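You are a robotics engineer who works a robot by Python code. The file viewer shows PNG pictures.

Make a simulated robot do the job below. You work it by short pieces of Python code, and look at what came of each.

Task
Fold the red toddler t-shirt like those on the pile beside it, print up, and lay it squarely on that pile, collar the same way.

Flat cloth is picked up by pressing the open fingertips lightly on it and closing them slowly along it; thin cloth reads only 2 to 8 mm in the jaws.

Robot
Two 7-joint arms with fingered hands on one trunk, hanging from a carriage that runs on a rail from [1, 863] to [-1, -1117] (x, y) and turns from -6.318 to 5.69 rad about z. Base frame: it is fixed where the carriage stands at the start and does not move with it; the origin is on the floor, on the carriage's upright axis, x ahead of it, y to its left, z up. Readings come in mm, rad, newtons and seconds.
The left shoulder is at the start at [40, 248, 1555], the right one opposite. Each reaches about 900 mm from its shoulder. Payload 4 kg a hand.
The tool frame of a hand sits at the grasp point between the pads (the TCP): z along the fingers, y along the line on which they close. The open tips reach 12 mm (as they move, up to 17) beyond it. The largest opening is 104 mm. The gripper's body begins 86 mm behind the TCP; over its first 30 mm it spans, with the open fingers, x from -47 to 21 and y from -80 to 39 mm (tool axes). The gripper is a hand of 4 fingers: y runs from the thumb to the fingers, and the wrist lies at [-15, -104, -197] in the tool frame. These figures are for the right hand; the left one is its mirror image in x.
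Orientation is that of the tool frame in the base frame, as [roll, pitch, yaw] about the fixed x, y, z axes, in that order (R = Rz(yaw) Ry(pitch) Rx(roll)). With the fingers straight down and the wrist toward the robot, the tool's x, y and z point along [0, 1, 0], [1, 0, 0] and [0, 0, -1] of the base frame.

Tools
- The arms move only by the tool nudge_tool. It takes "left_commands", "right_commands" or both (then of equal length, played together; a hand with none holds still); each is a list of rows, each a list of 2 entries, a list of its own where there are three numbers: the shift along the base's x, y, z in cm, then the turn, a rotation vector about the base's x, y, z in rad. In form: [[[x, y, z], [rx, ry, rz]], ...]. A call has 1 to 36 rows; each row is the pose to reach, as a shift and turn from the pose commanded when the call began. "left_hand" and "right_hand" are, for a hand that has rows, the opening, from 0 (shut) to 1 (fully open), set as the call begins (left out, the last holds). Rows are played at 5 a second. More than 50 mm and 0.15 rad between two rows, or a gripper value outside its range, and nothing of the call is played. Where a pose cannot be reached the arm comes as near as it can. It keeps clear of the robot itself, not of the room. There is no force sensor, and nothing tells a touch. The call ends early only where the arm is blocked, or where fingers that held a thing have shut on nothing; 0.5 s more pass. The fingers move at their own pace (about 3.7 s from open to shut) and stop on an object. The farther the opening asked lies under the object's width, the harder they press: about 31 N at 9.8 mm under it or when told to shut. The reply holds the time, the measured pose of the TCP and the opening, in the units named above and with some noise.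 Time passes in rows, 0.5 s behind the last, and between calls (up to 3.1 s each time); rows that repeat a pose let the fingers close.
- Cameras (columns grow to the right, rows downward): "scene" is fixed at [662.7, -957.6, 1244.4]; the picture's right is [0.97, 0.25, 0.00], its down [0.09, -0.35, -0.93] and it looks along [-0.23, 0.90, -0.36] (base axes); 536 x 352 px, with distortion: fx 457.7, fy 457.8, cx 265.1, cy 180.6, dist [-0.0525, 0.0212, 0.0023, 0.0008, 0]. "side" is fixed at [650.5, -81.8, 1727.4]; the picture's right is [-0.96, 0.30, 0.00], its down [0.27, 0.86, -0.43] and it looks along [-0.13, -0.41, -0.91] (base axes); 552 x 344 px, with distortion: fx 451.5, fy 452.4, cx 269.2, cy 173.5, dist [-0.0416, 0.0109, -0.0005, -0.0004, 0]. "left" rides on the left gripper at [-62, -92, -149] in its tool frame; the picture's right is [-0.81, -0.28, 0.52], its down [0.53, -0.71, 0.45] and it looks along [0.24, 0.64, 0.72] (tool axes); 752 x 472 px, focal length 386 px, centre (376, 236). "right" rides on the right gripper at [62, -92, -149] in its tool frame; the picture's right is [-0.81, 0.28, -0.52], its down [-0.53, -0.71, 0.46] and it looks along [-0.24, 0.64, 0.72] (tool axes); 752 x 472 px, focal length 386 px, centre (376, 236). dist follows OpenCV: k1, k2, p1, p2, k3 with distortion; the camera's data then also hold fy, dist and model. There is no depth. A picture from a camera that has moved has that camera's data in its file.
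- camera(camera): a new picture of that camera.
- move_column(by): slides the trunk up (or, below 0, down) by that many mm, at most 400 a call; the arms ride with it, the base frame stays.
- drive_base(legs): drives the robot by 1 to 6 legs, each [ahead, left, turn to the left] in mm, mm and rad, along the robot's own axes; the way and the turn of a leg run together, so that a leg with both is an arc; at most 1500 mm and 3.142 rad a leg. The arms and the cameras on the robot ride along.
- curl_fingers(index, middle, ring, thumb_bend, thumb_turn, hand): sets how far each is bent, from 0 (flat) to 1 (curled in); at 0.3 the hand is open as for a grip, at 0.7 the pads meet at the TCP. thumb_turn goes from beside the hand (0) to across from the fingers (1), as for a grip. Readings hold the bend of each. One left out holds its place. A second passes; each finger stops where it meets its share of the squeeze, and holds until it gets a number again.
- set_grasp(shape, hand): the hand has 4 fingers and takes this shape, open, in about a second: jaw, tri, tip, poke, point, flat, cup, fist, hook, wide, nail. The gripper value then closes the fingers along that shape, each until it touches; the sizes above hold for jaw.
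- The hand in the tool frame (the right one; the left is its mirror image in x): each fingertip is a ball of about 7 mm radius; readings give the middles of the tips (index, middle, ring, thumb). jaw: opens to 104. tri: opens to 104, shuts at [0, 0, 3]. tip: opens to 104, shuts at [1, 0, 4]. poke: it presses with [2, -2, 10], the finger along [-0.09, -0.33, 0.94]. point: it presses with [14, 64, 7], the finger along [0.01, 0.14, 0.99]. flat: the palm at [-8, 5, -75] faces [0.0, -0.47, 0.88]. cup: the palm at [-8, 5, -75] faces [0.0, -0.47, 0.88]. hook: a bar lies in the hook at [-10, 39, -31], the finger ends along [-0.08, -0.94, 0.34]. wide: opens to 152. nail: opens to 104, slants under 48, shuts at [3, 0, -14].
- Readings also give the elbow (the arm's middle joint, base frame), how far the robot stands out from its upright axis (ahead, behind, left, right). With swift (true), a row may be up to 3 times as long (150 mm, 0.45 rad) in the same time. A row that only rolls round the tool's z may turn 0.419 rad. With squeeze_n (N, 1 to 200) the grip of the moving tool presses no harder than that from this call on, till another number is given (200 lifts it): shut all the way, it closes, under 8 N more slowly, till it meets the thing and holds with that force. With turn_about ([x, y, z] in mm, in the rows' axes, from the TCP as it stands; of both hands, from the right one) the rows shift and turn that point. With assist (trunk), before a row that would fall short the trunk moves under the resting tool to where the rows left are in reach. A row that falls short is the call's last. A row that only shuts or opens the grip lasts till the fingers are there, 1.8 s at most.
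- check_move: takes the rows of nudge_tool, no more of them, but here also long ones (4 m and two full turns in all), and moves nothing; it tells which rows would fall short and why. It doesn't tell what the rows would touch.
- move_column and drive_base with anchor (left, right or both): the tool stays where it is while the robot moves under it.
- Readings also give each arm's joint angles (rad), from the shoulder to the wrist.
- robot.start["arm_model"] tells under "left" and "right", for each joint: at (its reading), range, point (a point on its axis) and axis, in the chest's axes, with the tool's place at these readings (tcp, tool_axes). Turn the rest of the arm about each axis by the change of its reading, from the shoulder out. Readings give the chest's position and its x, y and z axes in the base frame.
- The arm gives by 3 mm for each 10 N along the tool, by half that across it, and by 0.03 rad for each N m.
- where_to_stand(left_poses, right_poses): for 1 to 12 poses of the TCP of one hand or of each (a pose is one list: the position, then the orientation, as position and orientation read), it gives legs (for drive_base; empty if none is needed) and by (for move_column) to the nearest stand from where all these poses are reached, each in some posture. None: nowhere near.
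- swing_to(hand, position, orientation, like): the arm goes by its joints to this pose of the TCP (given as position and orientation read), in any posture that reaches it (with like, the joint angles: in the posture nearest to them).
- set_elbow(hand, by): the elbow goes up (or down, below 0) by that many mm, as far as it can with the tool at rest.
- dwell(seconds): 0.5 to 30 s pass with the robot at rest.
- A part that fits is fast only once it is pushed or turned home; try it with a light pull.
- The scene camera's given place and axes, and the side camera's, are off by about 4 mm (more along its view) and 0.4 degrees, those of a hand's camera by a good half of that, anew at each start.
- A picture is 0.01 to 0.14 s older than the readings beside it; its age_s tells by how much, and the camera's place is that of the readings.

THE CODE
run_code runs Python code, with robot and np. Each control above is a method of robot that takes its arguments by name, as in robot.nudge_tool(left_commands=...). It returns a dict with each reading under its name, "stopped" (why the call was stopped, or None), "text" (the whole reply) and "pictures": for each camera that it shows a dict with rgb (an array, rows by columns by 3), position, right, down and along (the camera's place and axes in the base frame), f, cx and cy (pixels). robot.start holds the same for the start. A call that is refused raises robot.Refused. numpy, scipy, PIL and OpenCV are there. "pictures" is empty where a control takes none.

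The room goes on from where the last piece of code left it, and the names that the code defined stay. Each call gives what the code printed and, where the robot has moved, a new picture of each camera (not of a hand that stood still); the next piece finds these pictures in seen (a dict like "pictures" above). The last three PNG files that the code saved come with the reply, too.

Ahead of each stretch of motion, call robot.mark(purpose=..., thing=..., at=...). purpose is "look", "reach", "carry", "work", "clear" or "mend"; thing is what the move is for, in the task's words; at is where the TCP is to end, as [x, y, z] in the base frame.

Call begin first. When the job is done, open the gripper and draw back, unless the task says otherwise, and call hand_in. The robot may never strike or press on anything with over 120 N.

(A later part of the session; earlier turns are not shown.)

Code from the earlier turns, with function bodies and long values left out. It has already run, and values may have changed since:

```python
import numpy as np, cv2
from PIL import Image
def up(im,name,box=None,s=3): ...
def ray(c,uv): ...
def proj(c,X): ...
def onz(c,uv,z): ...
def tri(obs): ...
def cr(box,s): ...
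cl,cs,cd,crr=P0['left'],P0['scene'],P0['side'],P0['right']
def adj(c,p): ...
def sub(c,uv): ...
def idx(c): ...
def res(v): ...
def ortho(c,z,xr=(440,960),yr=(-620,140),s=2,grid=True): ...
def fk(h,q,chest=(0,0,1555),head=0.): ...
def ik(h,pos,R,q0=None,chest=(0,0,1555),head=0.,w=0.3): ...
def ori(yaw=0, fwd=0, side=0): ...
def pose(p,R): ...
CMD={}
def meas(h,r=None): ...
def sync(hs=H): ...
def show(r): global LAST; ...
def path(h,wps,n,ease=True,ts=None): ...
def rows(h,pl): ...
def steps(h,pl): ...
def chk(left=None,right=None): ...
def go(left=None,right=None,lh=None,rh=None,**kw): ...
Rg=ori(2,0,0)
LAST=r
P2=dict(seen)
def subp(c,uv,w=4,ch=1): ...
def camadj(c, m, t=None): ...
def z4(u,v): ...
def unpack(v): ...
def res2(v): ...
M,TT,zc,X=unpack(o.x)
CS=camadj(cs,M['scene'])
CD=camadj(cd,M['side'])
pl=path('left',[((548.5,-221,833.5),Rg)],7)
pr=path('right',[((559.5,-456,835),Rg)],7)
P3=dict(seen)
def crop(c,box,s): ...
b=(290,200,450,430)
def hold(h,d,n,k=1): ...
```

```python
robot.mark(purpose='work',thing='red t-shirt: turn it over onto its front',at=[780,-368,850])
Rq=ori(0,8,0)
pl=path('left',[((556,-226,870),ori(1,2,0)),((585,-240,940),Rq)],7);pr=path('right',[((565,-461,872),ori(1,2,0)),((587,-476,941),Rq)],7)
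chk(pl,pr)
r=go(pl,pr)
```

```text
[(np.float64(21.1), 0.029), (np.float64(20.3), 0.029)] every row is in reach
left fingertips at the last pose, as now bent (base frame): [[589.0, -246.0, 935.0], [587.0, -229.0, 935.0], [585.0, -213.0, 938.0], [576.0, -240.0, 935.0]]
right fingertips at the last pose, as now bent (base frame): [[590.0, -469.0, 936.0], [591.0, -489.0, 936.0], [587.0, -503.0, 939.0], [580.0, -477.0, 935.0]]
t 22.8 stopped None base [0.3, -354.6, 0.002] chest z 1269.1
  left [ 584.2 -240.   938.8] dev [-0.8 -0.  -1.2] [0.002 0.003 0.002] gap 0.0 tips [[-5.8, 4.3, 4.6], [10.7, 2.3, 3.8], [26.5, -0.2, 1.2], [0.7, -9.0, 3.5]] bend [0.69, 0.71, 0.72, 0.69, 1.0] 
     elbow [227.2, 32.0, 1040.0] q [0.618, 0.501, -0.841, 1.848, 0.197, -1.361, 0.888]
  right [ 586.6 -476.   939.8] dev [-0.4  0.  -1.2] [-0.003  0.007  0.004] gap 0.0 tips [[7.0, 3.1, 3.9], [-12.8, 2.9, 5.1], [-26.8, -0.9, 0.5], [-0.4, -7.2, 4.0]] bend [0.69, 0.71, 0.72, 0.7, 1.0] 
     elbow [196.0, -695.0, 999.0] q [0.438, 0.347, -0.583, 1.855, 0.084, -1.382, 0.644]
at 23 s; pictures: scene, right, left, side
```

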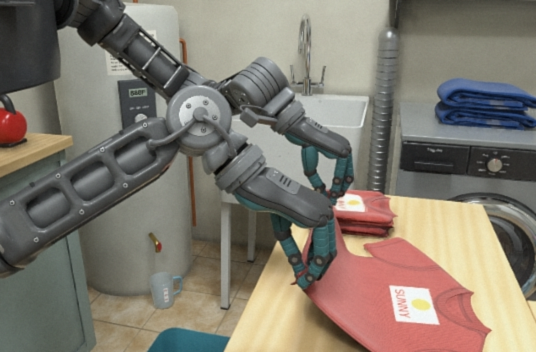

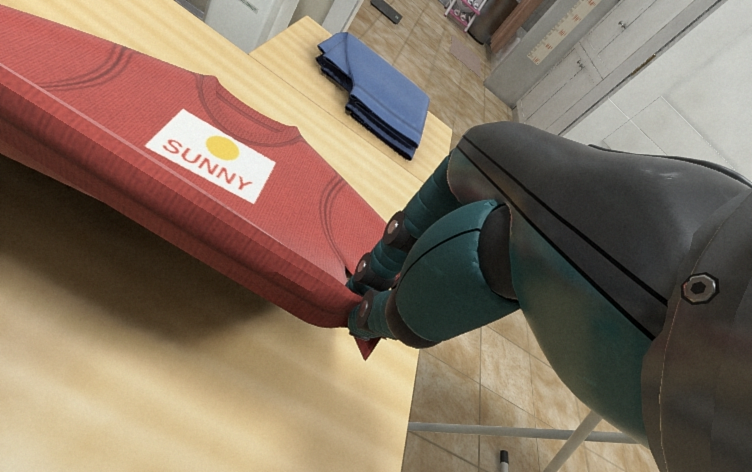

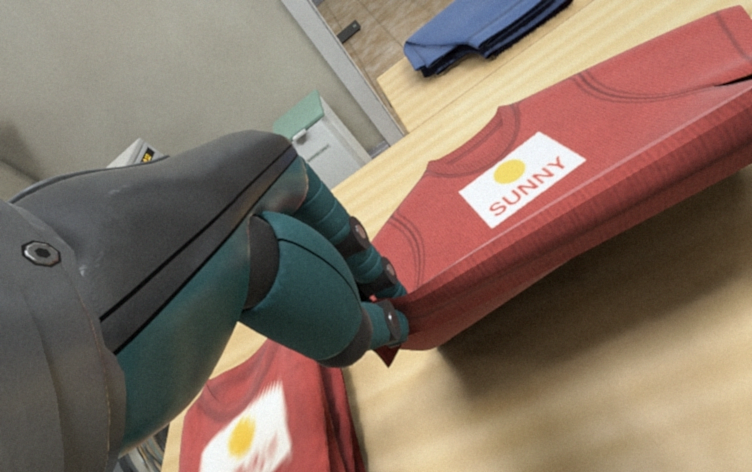

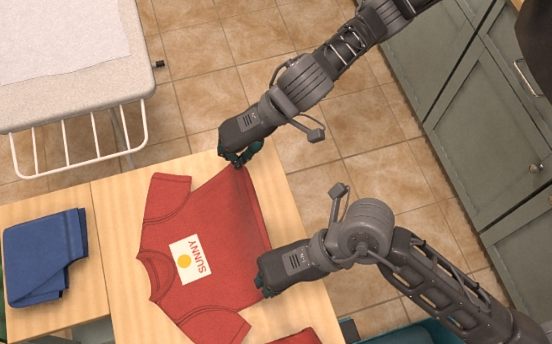

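```python
def both(wps,n,yl,yr,**k):
    return (path('left',[((x,yl+dy,z),R) for x,dy,z,R in wps],n,**k),path('right',[((x+1,yr+dy,z+1),R) for x,dy,z,R in wps],n,**k))
pl,pr=both([(640,0,1040,ori(0,18,0)),(630,0,1135,ori(0,28,0)),(570,0,1175,ori(0,33,0)),(505,0,1180,ori(0,35,0))],18,-251,-487)
chk(pl,pr)
for h,p in(('left',pl),('right',pr)):
    q=np.array(LAST[h+'_joint angles'])
    for pp,R in p[2::3]:
        q,e=ik(h,pp,R,q,LAST['chest position'],0);print(h,pp.round(),q.round(2),round(e,1))
```

```text
[(np.float64(26.6), 0.045), (np.float64(26.6), 0.045)] every row is in reach
left fingertips at the last pose, as now bent (base frame): [[511.0, -257.0, 1177.0], [508.0, -240.0, 1177.0], [505.0, -224.0, 1178.0], [499.0, -251.0, 1171.0]]
right fingertips at the last pose, as now bent (base frame): [[511.0, -480.0, 1178.0], [511.0, -500.0, 1178.0], [507.0, -514.0, 1179.0], [502.0, -488.0, 1173.0]]
left [ 614. -246.  973.] [ 0.69  0.47 -0.83  1.81  0.19 -1.35  0.87] 0.0
left [ 639. -251. 1028.] [ 0.77  0.44 -0.81  1.8   0.17 -1.36  0.85] 0.0
left [ 636. -251. 1102.] [ 0.82  0.46 -0.78  1.91  0.13 -1.41  0.85] 0.0
left [ 607. -251. 1160.] [ 0.85  0.48 -0.76  2.07  0.09 -1.5   0.87] 0.0
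left [ 546. -251. 1178.] [ 0.8   0.53 -0.77  2.29  0.03 -1.62  0.9 ] 0.0
left [ 505. -251. 1180.] [ 0.77  0.55 -0.79  2.42 -0.01 -1.7   0.93] 0.0
right [ 616. -482.  975.] [ 0.51  0.34 -0.57  1.83  0.09 -1.36  0.63] 0.0
right [ 640. -487. 1029.] [ 0.59  0.33 -0.54  1.83  0.08 -1.36  0.6 ] 0.0
right [ 637. -487. 1104.] [ 0.64  0.34 -0.52  1.94  0.06 -1.4   0.6 ] 0.0
right [ 608. -487. 1161.] [ 0.65  0.36 -0.51  2.1   0.02 -1.47  0.61] 0.0
right [ 547. -487. 1179.] [ 0.58  0.4  -0.51  2.32 -0.03 -1.57  0.64] 0.0
right [ 506. -487. 1181.] [ 0.52  0.42 -0.53  2.46 -0.08 -1.64  0.66] 0.0
at 23 s; pictures: scene, side
```

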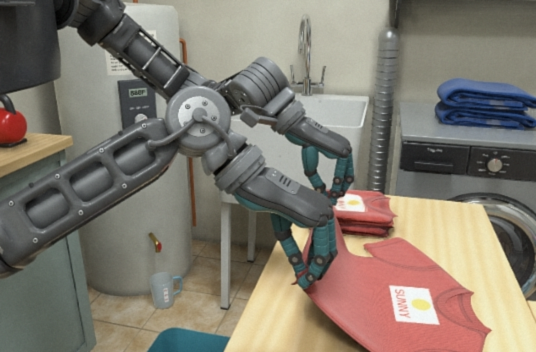

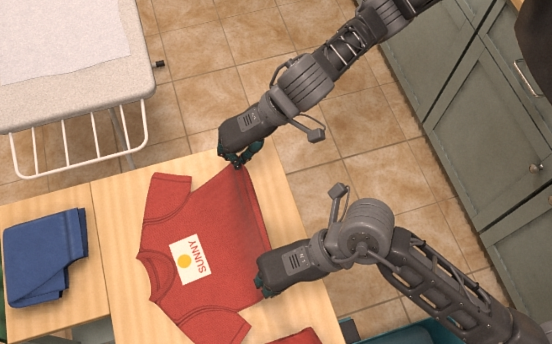

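```python
pl,pr=both([(640,0,1040,ori(0,14,0)),(630,0,1130,ori(0,18,0)),(570,0,1168,ori(0,20,0)),(500,0,1172,ori(0,20,0))],19,-251,-487)
chk(pl,pr)
r=go(pl,pr)
```

```text
[(np.float64(25.3), 0.02), (np.float64(25.3), 0.02)] every row is in reach
left fingertips at the last pose, as now bent (base frame): [[505.0, -257.0, 1168.0], [503.0, -240.0, 1168.0], [500.0, -224.0, 1170.0], [492.0, -251.0, 1165.0]]
right fingertips at the last pose, as now bent (base frame): [[505.0, -480.0, 1169.0], [505.0, -500.0, 1168.0], [501.0, -514.0, 1171.0], [496.0, -488.0, 1166.0]]
t 27.4 stopped None base [0.3, -354.6, 0.002] chest z 1269.3
  left [ 498.9 -250.9 1171. ] dev [-1.1  0.1 -1. ] [0.002 0.001 0.004] gap 0.0 tips [[-5.8, 4.3, 4.6], [10.7, 2.3, 3.8], [26.5, -0.2, 1.2], [0.7, -9.0, 3.5]] bend [0.69, 0.71, 0.72, 0.69, 1.0] 
     elbow [280.0, 26.0, 1091.0] q [0.857, 0.471, -0.724, 2.323, 0.264, -1.887, 0.894]
  right [ 500.5 -486.6 1171.6] dev [-0.5  0.4 -1.4] [0.002 0.007 0.005] gap 0.0 tips [[7.0, 3.1, 3.9], [-12.8, 2.9, 5.1], [-26.8, -0.9, 0.5], [-0.4, -7.2, 4.0]] bend [0.69, 0.71, 0.72, 0.7, 1.0] 
     elbow [252.0, -700.8, 1043.0] q [0.661, 0.361, -0.485, 2.361, 0.157, -1.895, 0.63]
at 27 s; pictures: scene, right, left, side
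```

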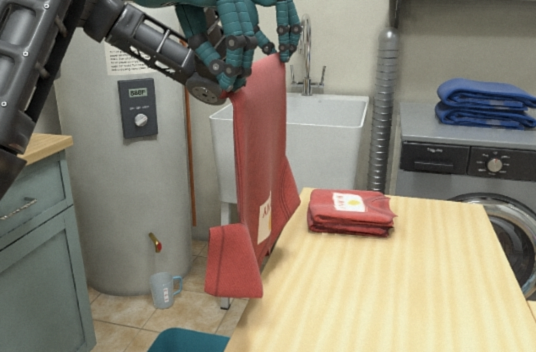

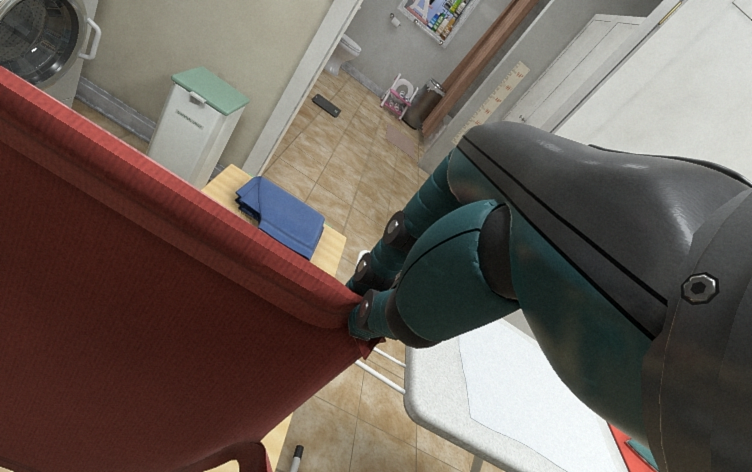

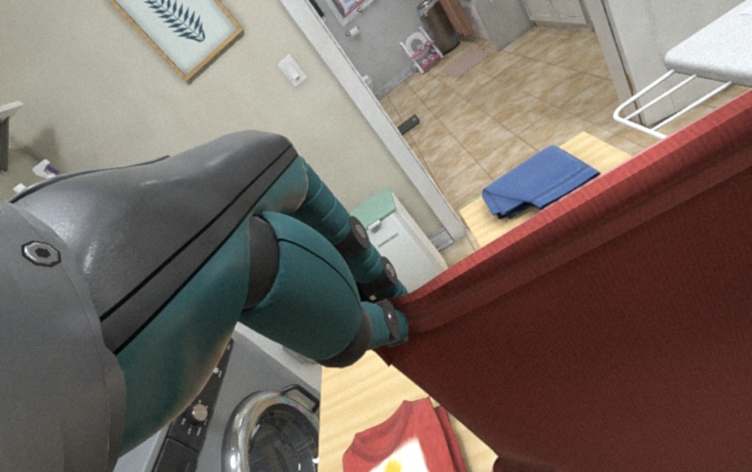

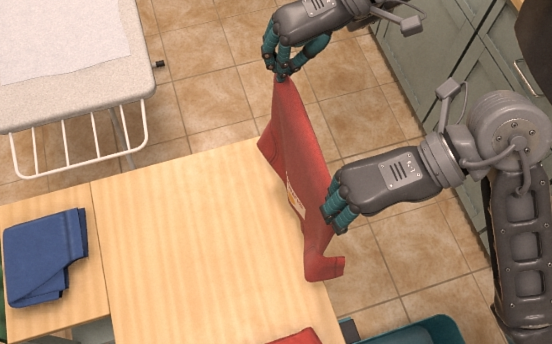

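```python
P4=dict(seen)
Image.fromarray(crop(P4['scene'],(180,130,330,320),7)).save('a.png')
Image.fromarray(crop(P4['side'],(230,100,380,300),7)).save('b.png')
```

```text
at 27 s; pictures: a.png, b.png
```

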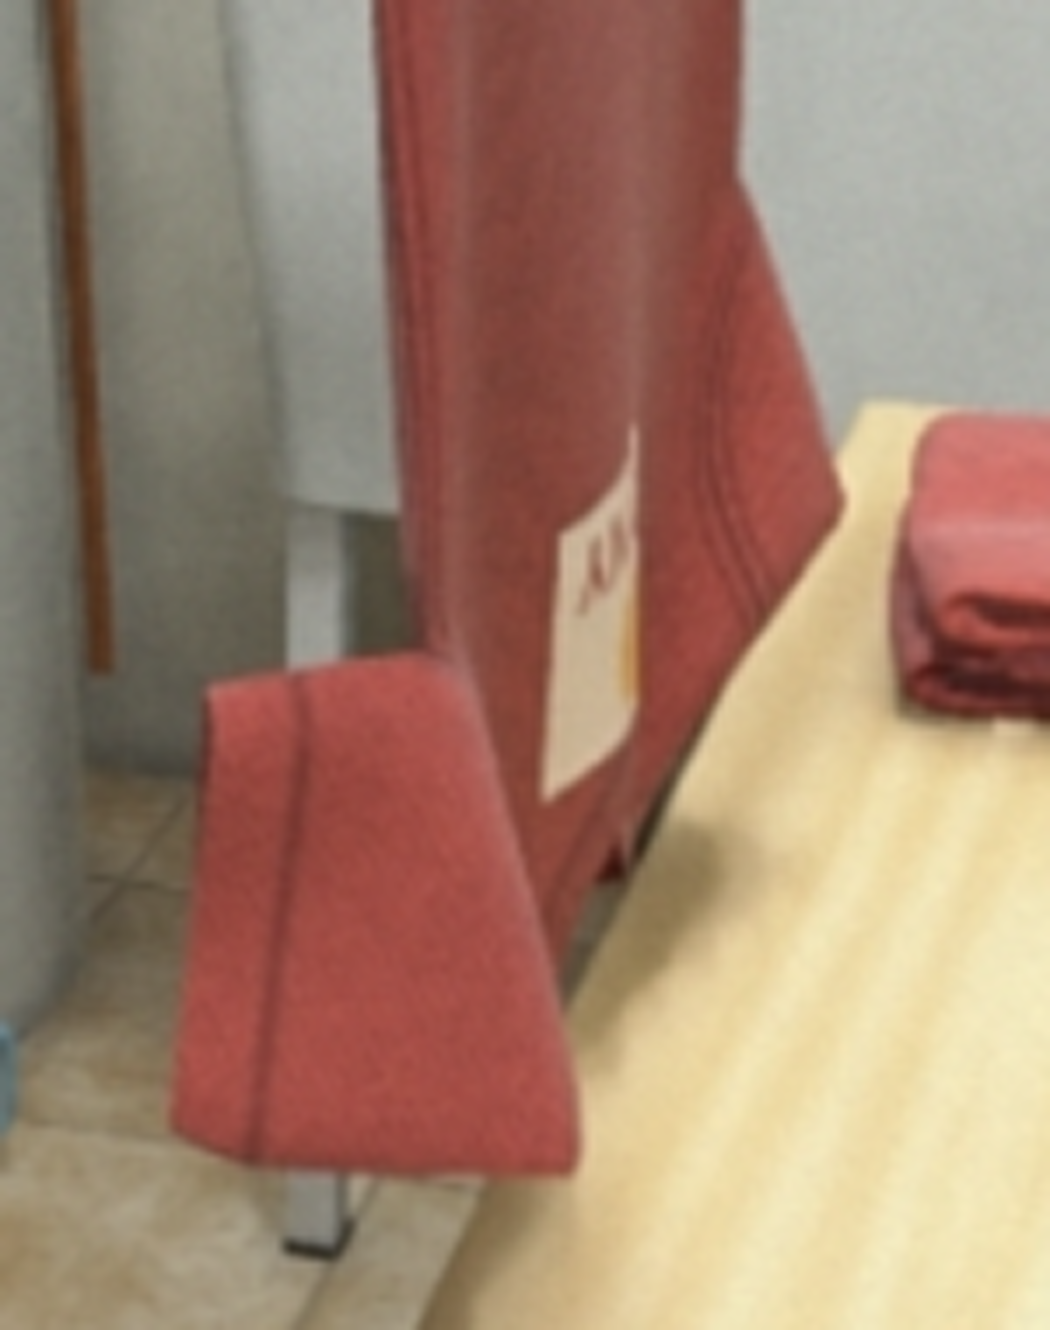

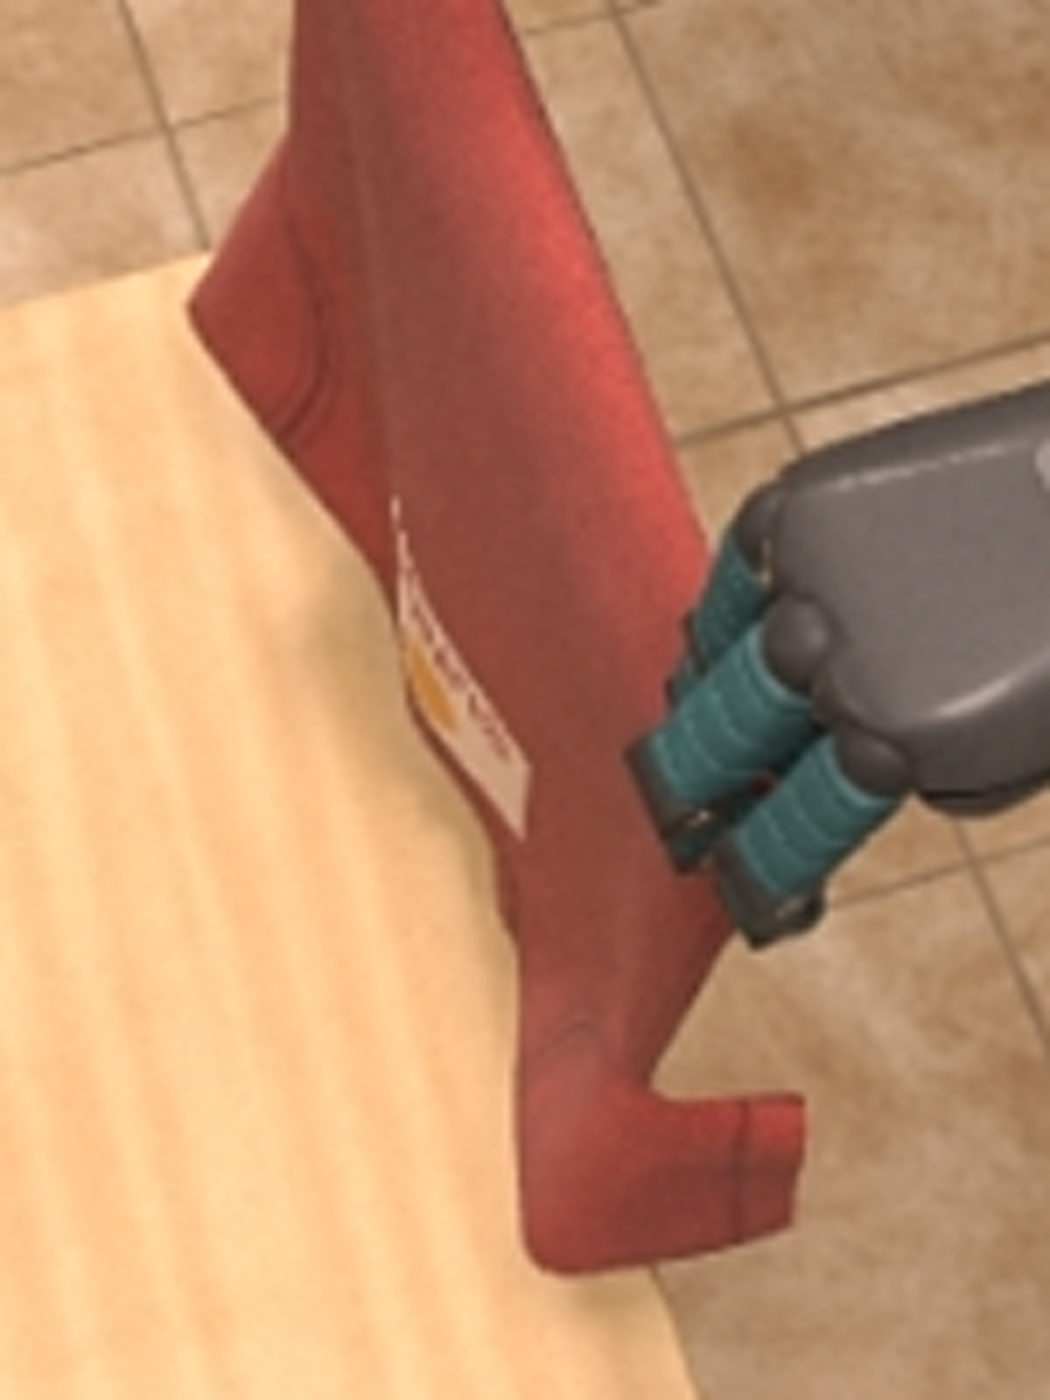

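```python
s2=cr((180,130),7);d2=cr((230,100),7)
print('collar tip',onz(CS,s2(620,875),840).round(),onz(CS,s2(620,875),860).round())
print('sleeve bends',tri([(CS,s2(842,500)),(CD,d2(540,1262))]),tri([(CS,s2(578,1168)),(CD,d2(188,303))]))
print('print corner',tri([(CS,s2(545,803)),(CD,d2(400,560))]))
pl,pr=both([(484,0,1125,ori(0,16,0)),(505,0,1078,ori(0,12,0)),(600,0,1018,ori(0,6,0)),(688,0,922,ori(0,1,0)),(738,0,850,ori(0,0,0))],24,-251,-487)
chk(pl,pr)
```

```text
collar tip [ 490. -283.  840.] [ 498. -316.  860.]
sleeve bends (array([ 530.78886983, -218.83577337,  919.08957225]), [0.8, 0.8]) (array([ 538.68900085, -512.16296689,  919.03332376]), [1.3, 1.3])
print corner (array([ 506.03680731, -411.17035087,  931.17864847]), [0.3, 0.3])
[(np.float64(24.0), 0.025), (np.float64(24.0), 0.025)] every row is in reach
left fingertips at the last pose, as now bent (base frame): [[742.0, -257.0, 844.0], [740.0, -240.0, 845.0], [737.0, -224.0, 848.0], [729.0, -251.0, 846.0]]
right fingertips at the last pose, as now bent (base frame): [[742.0, -480.0, 846.0], [742.0, -500.0, 845.0], [739.0, -514.0, 849.0], [732.0, -488.0, 846.0]]
at 31 s; pictures: scene, side
```

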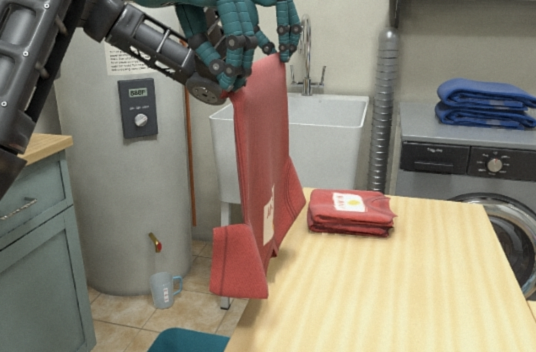

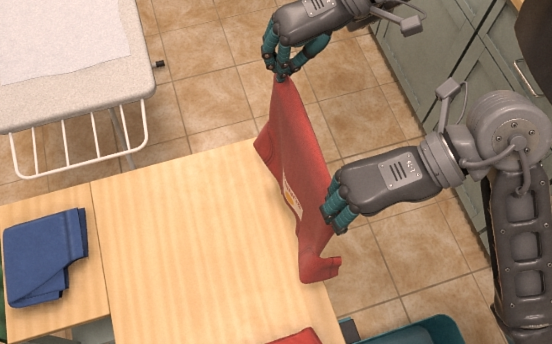

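```python
pl,pr=both([(466,0,1140,ori(0,17,0)),(470,0,1098,ori(0,14,0)),(525,0,1072,ori(0,11,0)),(610,0,1015,ori(0,6,0)),(690,0,922,ori(0,1,0)),(738,0,850,ori(0,0,0))],26,-251,-487)
chk(pl,pr)
r=go(pl,pr)
```

```text
[(np.float64(24.7), 0.022), (np.float64(24.7), 0.022)] every row is in reach
left fingertips at the last pose, as now bent (base frame): [[742.0, -257.0, 844.0], [740.0, -240.0, 845.0], [737.0, -224.0, 848.0], [729.0, -251.0, 846.0]]
right fingertips at the last pose, as now bent (base frame): [[742.0, -480.0, 846.0], [742.0, -500.0, 845.0], [739.0, -514.0, 849.0], [732.0, -488.0, 846.0]]
t 39.6 stopped None base [0.3, -354.6, 0.002] chest z 1268.7
  left [ 736.8 -250.9  848.4] dev [-1.2  0.1 -1.6] [-0.002 -0.006  0.003] gap 0.0 tips [[-5.8, 4.3, 4.6], [10.7, 2.3, 3.8], [26.5, -0.2, 1.2], [0.7, -9.0, 3.5]] bend [0.69, 0.71, 0.72, 0.69, 1.0] 
     elbow [312.0, -93.1, 1090.1] q [0.927, 0.099, -0.833, 0.803, 0.335, -0.946, 0.602]
  right [ 738.8 -486.8  849.7] dev [-0.2  0.2 -1.3] [-0.002 -0.002  0.005] gap 0.0 tips [[7.0, 3.1, 3.9], [-12.8, 2.9, 5.1], [-26.8, -0.9, 0.5], [-0.4, -7.2, 4.0]] bend [0.69, 0.71, 0.72, 0.7, 1.0] 
     elbow [303.0, -620.0, 1076.1] q [0.86, 0.119, -0.651, 0.853, 0.271, -0.97, 0.468]
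at 40 s; pictures: scene, right, left, side
```

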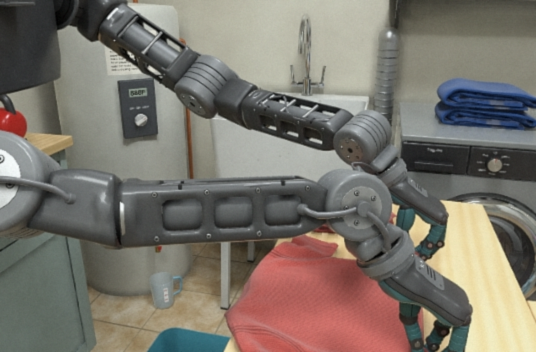

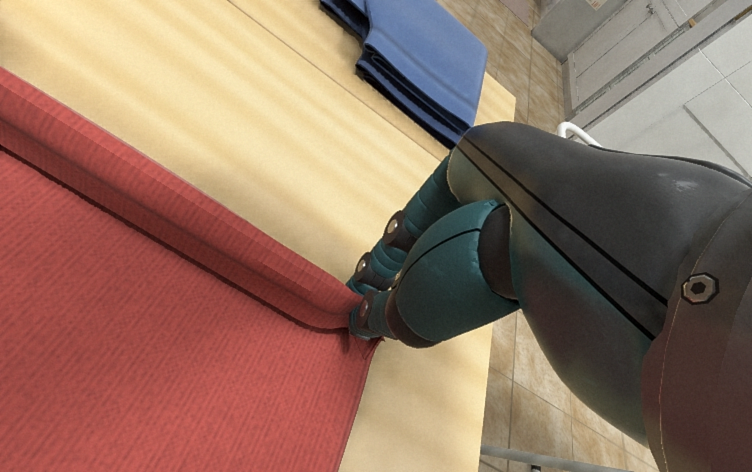

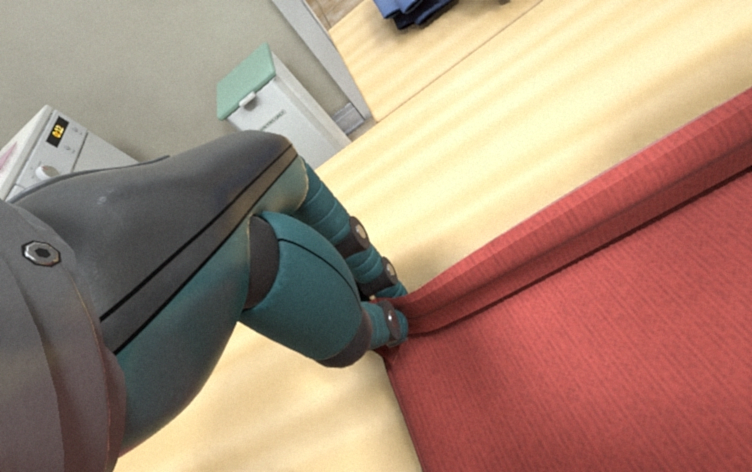

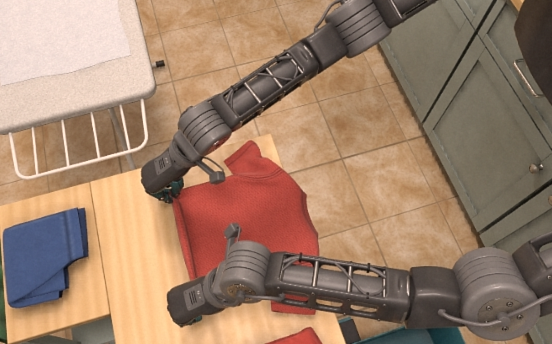

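```python
def FS(): return camadj(seen['scene'],M['scene'])
def FD(): return camadj(seen['side'],M['side'])
def FH(h): return camadj(seen[h],M[h])
def save(im,n): Image.fromarray(im).save(n)
save(ortho(FD(),825,(400,900),(-620,-80),2.2),'a.png')
save(crop(seen['scene'],(210,220,400,352),7),'b.png')
```

```text
at 40 s; pictures: a.png, b.png
```

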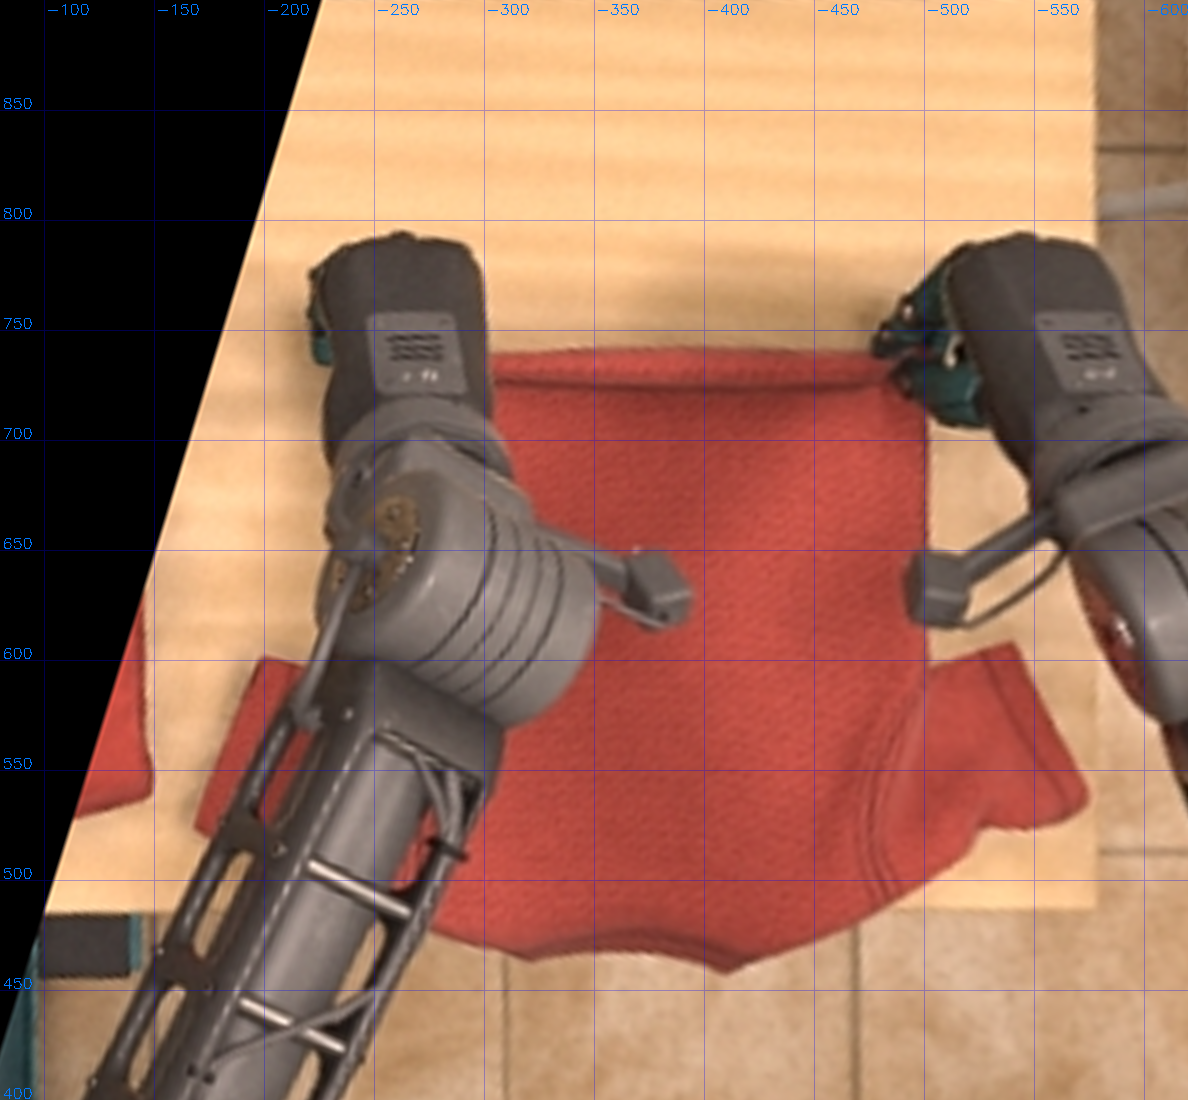

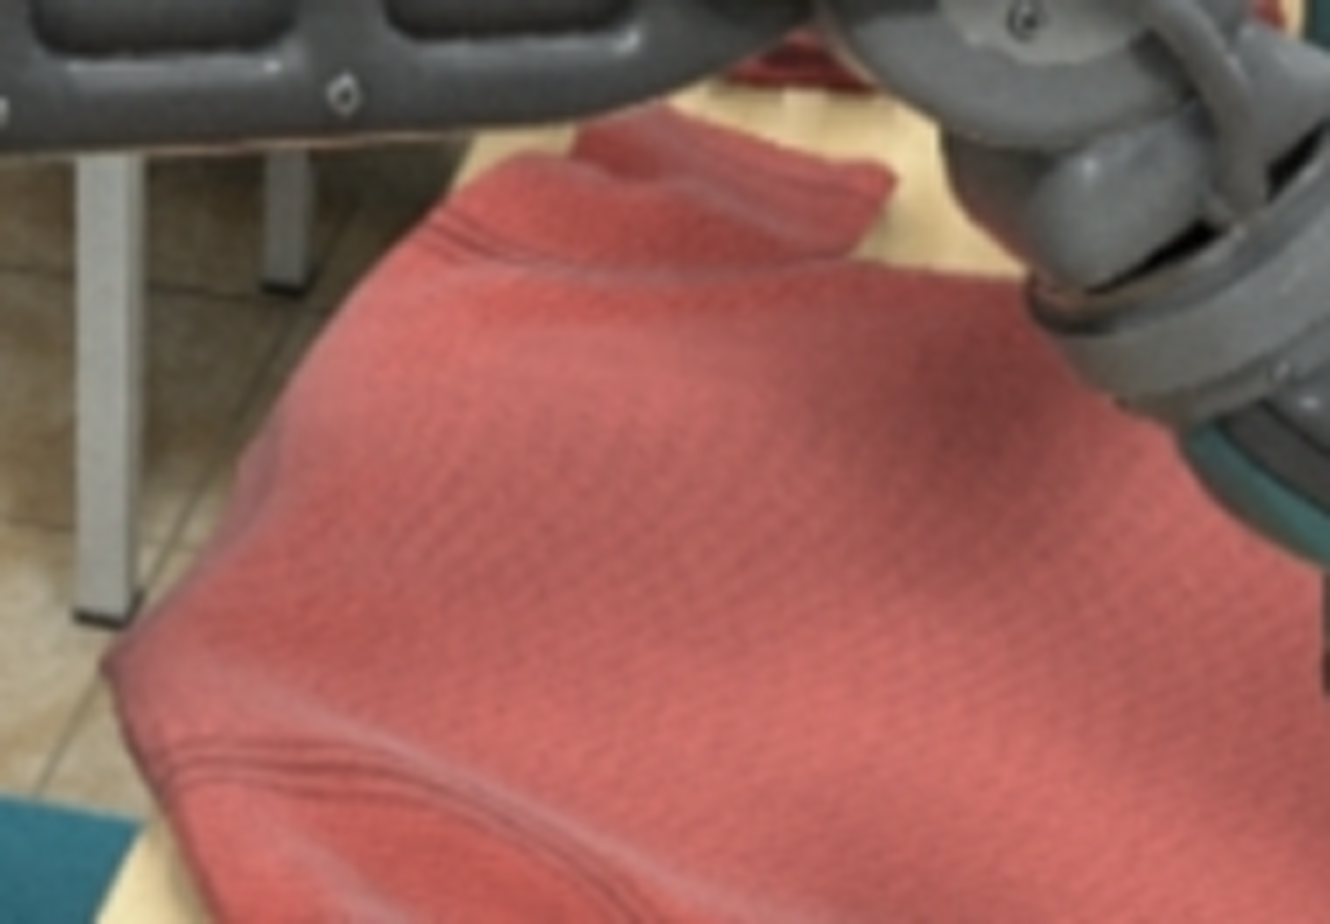

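```python
pl,pr=both([(778,0,846,ori(0,13,0))],10,-251,-487,ease=False)
chk(pl,pr)
r=go(pl,pr,0.43,0.43)
```

```text
[(np.float64(4.0), 0.023), (np.float64(4.0), 0.023)] every row is in reach
left fingertips at the last pose, as now bent (base frame): [[783.0, -257.0, 841.0], [780.0, -240.0, 841.0], [778.0, -224.0, 844.0], [769.0, -251.0, 840.0]]
right fingertips at the last pose, as now bent (base frame): [[783.0, -480.0, 843.0], [783.0, -500.0, 842.0], [779.0, -514.0, 845.0], [773.0, -488.0, 841.0]]
t 42.0 stopped None base [0.3, -354.6, 0.002] chest z 1268.8
  left [ 777.2 -250.6  845. ] dev [-0.8  0.4 -1. ] [-0.     0.001  0.002] gap 44.1 tips [[-6.0, 28.6, 4.4], [11.2, 30.4, 3.9], [28.8, 30.2, 0.8], [0.0, -31.1, 3.0]] bend [0.53, 0.52, 0.53, 0.53, 1.0] 
     elbow [312.2, -105.8, 1090.1] q [0.93, 0.063, -0.857, 0.681, 0.136, -0.675, 0.749]
  right [ 778.4 -486.6  846.2] dev [-0.6  0.4 -0.8] [-0.002  0.003  0.006] gap 45.2 tips [[6.3, 28.7, 3.0], [-10.9, 30.3, 3.5], [-27.3, 29.3, 0.1], [0.1, -31.2, 3.1]] bend [0.53, 0.53, 0.53, 0.53, 1.0] 
     elbow [303.1, -611.0, 1075.1] q [0.859, 0.093, -0.665, 0.75, 0.106, -0.688, 0.581]
at 42 s; pictures: scene, right, left, side
```

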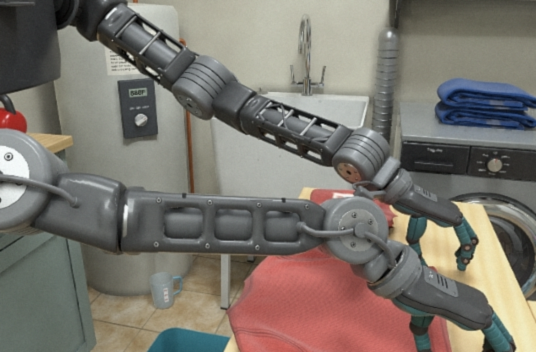

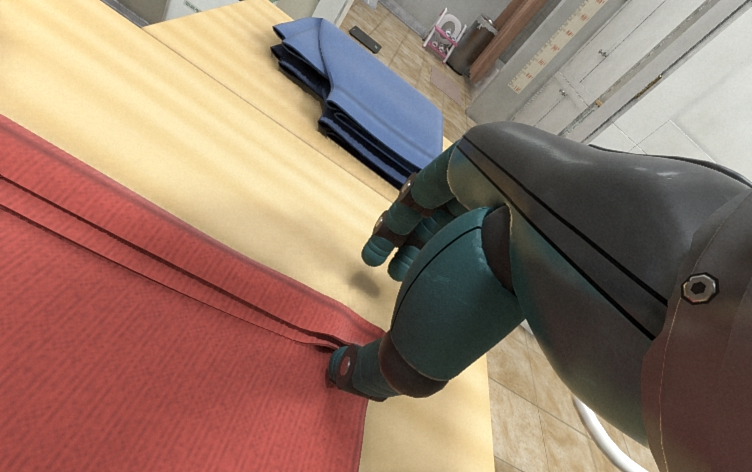

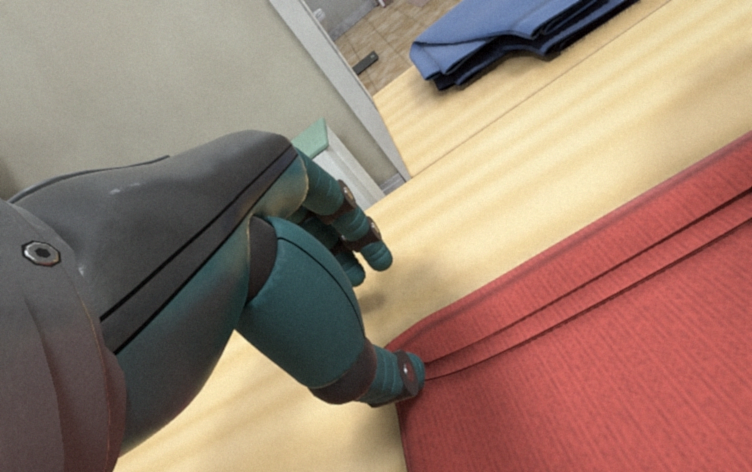

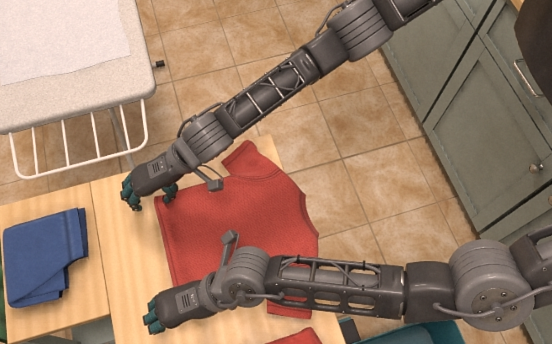

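```python
save(crop(seen['right'],(200,250,440,440),5),'a.png')
save(crop(seen['left'],(320,250,560,440),5),'b.png')
save(ortho(FD(),828,(560,860),(-560,-200),3.5),'c.png')
for h,uvs in(('right',[(200,300),(200,283),(200,240)]),('left',[(560,313),(560,297),(560,250)])):
    print([onz(FH(h),u,831).round() for u in uvs])
    p,R=meas(h);print([(p+R@np.array(t)).round() for t in LAST[h+'_fingertips']])
```

```text
[array([ 746., -421.,  831.]), array([ 753., -418.,  831.]), array([ 772., -407.,  831.])]
[array([ 807., -480.,  850.]), array([ 809., -497.,  850.]), array([ 807., -514.,  853.]), array([ 749., -487.,  836.])]
[array([ 741., -316.,  831.]), array([ 747., -320.,  831.]), array([ 767., -331.,  831.])]
[array([ 806., -257.,  847.]), array([ 808., -239.,  848.]), array([ 807., -222.,  851.]), array([ 748., -251.,  835.])]
at 42 s; pictures: a.png, b.png, c.png
```

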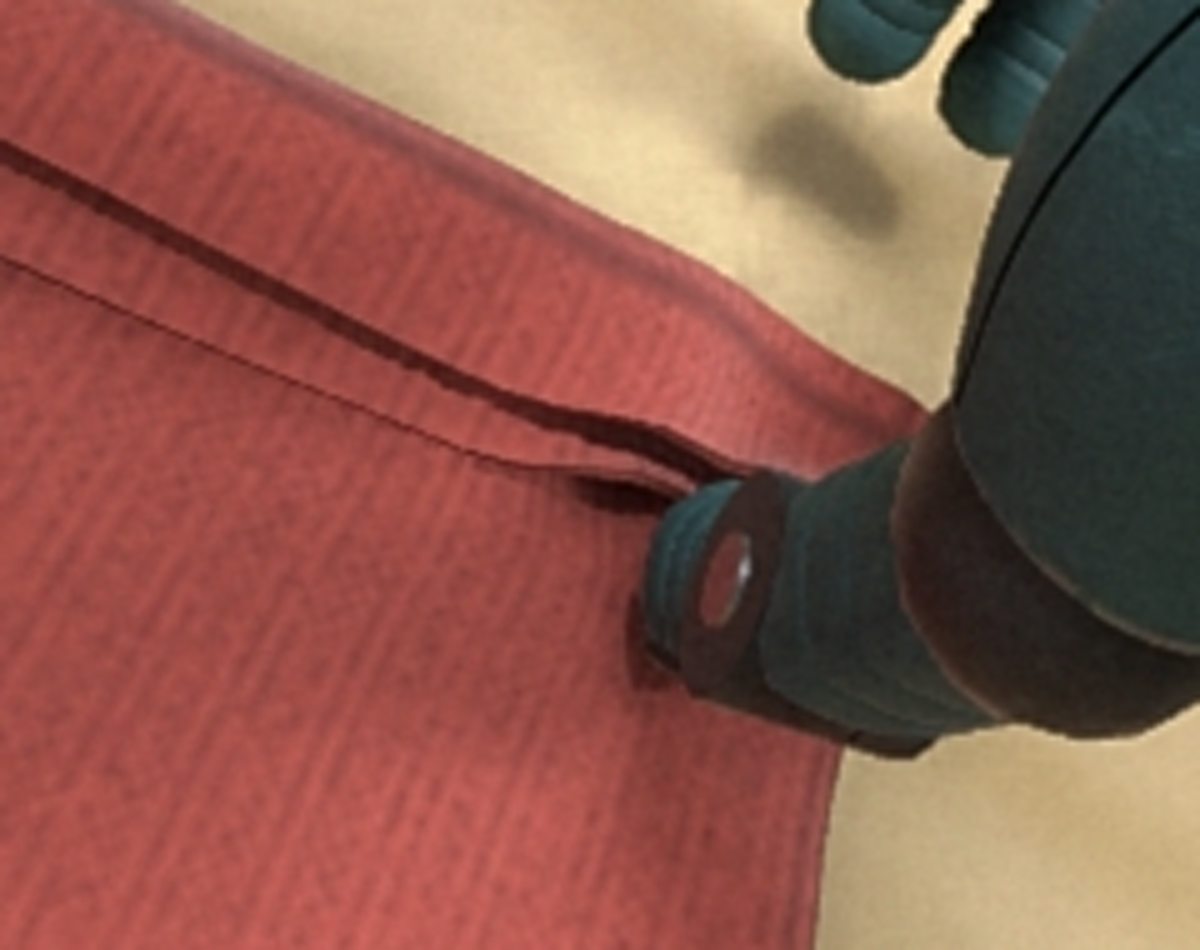

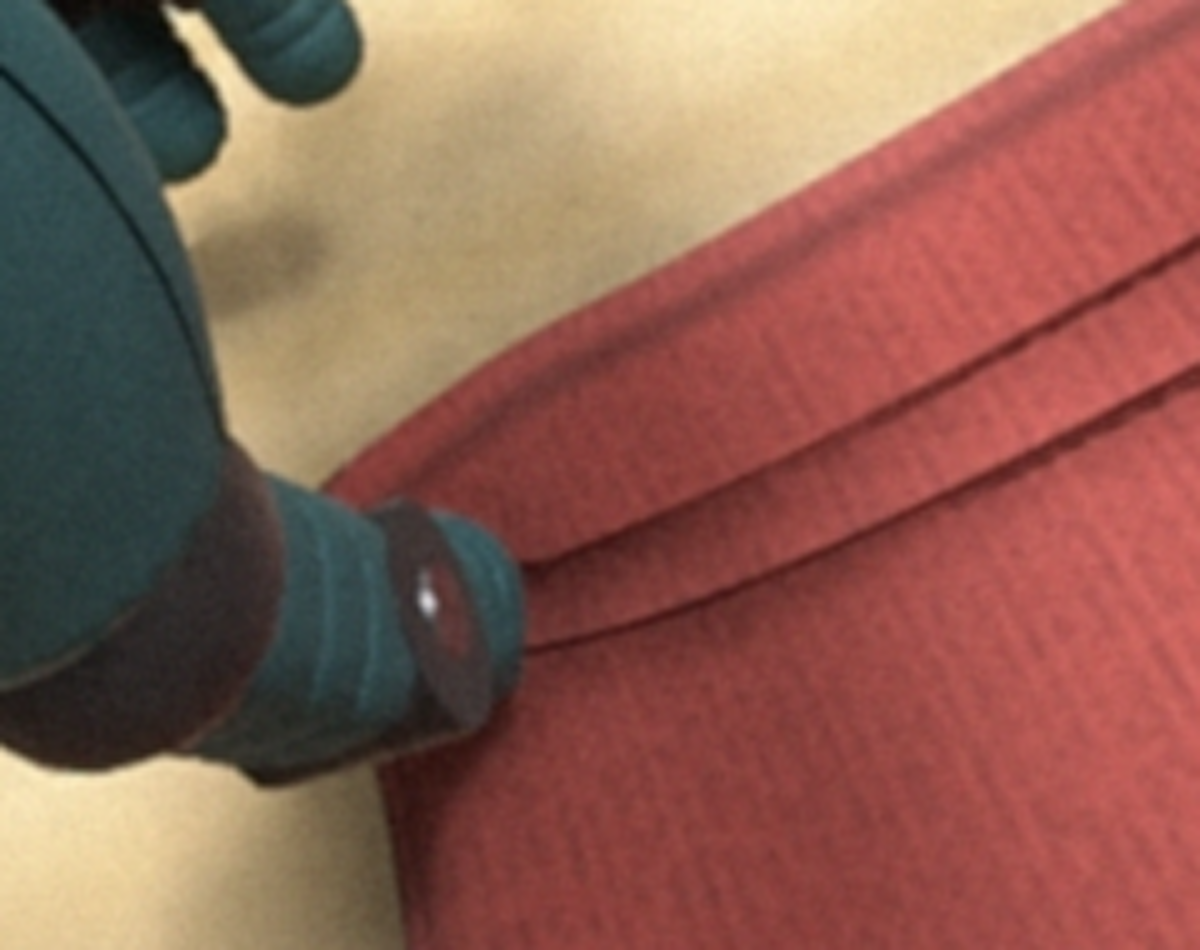

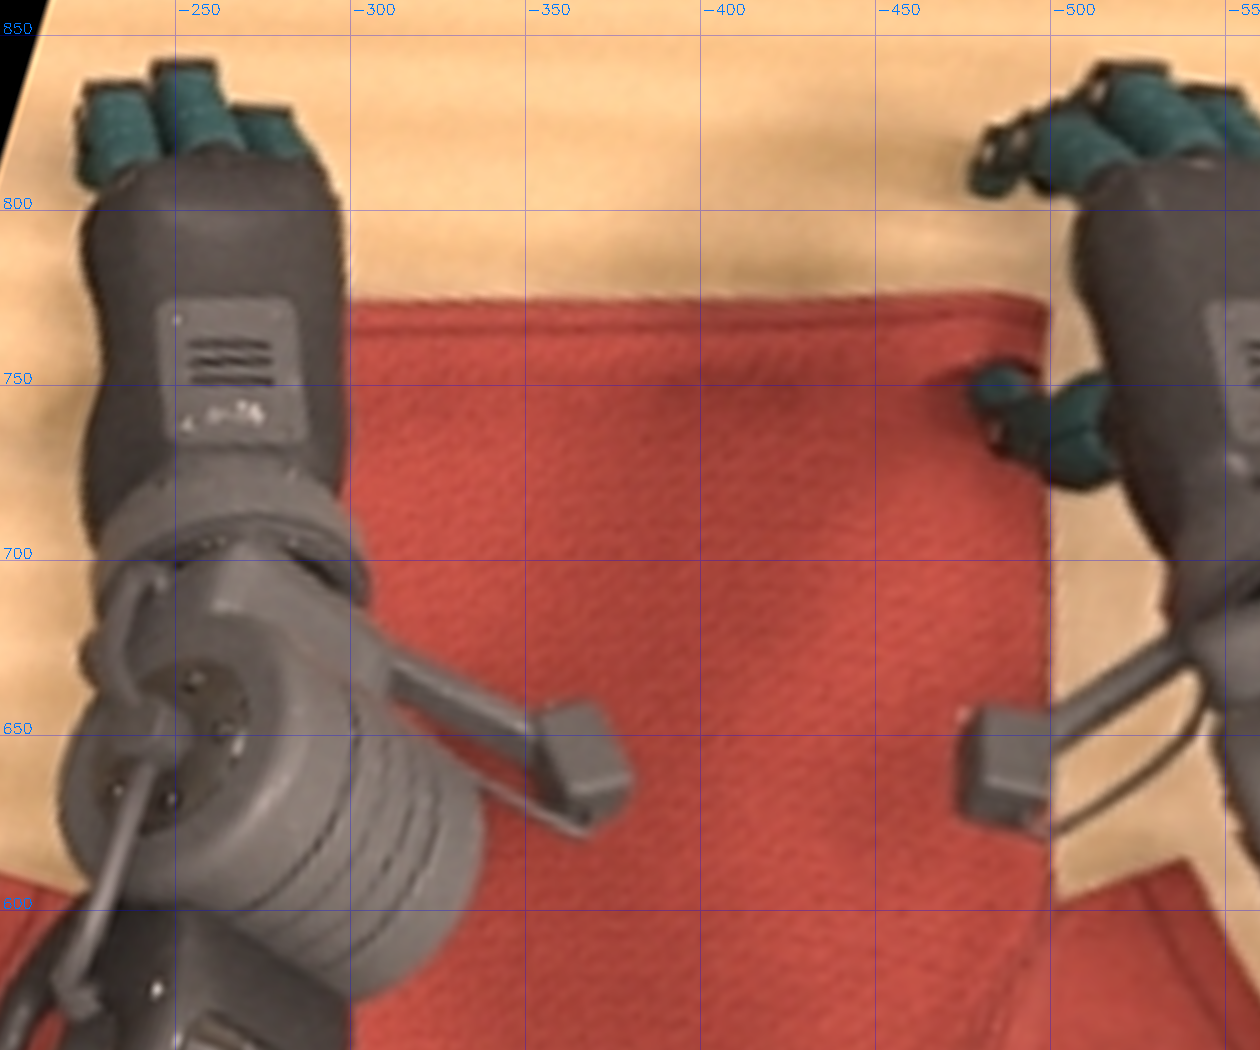

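```python
robot.mark(purpose='mend',thing='turned-over hem of the red t-shirt',at=[832,-368,848])
r=robot.move_column(by=-140,anchor='both');show(r)
def thumb_pose(h,pt,R):
    return (np.array(pt,float)-R@np.array(LAST[h+'_fingertips'][3]),R)
sync()
pl=path('left',[thumb_pose('left',(778,-251,834.5),ori(0,15,0))],7);pr=path('right',[thumb_pose('right',(780,-487,835.5),ori(0,15,0))],7)
chk(pl,pr)
r=go(pl,pr)
```

```text
t 44.7 stopped None base [0.3, -354.6, 0.002] chest z 1131.9
  left [ 777.2 -251.   845.6] dev [-0.8  0.  -0.4] [-0.     0.001  0.002] gap 44.1 tips [[-6.0, 28.6, 4.4], [11.2, 30.4, 3.9], [28.8, 30.2, 0.8], [0.0, -31.1, 3.0]] bend [0.53, 0.52, 0.53, 0.53, 1.0] 
     elbow [324.9, -66.0, 979.0] q [1.014, 0.185, -0.836, 1.037, 0.272, -1.012, 0.681]
  right [ 779.  -486.9  847.1] dev [0.  0.1 0.1] [-0.002  0.003  0.005] gap 45.2 tips [[6.3, 28.7, 3.0], [-10.9, 30.3, 3.5], [-27.3, 29.3, 0.1], [0.1, -31.2, 3.1]] bend [0.53, 0.53, 0.53, 0.53, 1.0] 
     elbow [314.0, -640.2, 958.0] q [0.927, 0.182, -0.632, 1.08, 0.211, -1.03, 0.52]
[(np.float64(5.5), 0.007), (np.float64(5.5), 0.007)] every row is in reach
left fingertips at the last pose, as now bent (base frame): [[837.0, -257.0, 848.0], [838.0, -240.0, 849.0], [837.0, -223.0, 853.0], [779.0, -251.0, 834.0]]
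right fingertips at the last pose, as now bent (base frame): [[838.0, -481.0, 849.0], [839.0, -498.0, 850.0], [838.0, -514.0, 853.0], [780.0, -487.0, 835.0]]
t 46.5 stopped None base [0.3, -354.6, 0.002] chest z 1131.9
  left [ 807.4 -251.1  844.6] dev [ 0.1 -0.1 -0.8] [0.003 0.002 0.   ] gap 44.1 tips [[-6.0, 28.6, 4.4], [11.2, 30.4, 3.9], [28.8, 30.2, 0.8], [0.0, -31.1, 3.0]] bend [0.53, 0.52, 0.53, 0.53, 1.0] 
     elbow [335.1, -89.0, 996.1] q [1.077, 0.113, -0.834, 0.84, 0.26, -0.89, 0.653]
  right [ 809.  -486.8  845.6] dev [-0.3  0.3 -1. ] [ 0.     0.001 -0.004] gap 45.6 tips [[6.3, 28.7, 3.0], [-10.9, 30.3, 3.5], [-27.3, 29.3, 0.1], [0.1, -31.2, 3.1]] bend [0.53, 0.53, 0.53, 0.53, 1.0] 
     elbow [327.0, -621.9, 976.8] q [0.998, 0.124, -0.63, 0.895, 0.192, -0.909, 0.51]
at 47 s; pictures: scene, right, left, side
```

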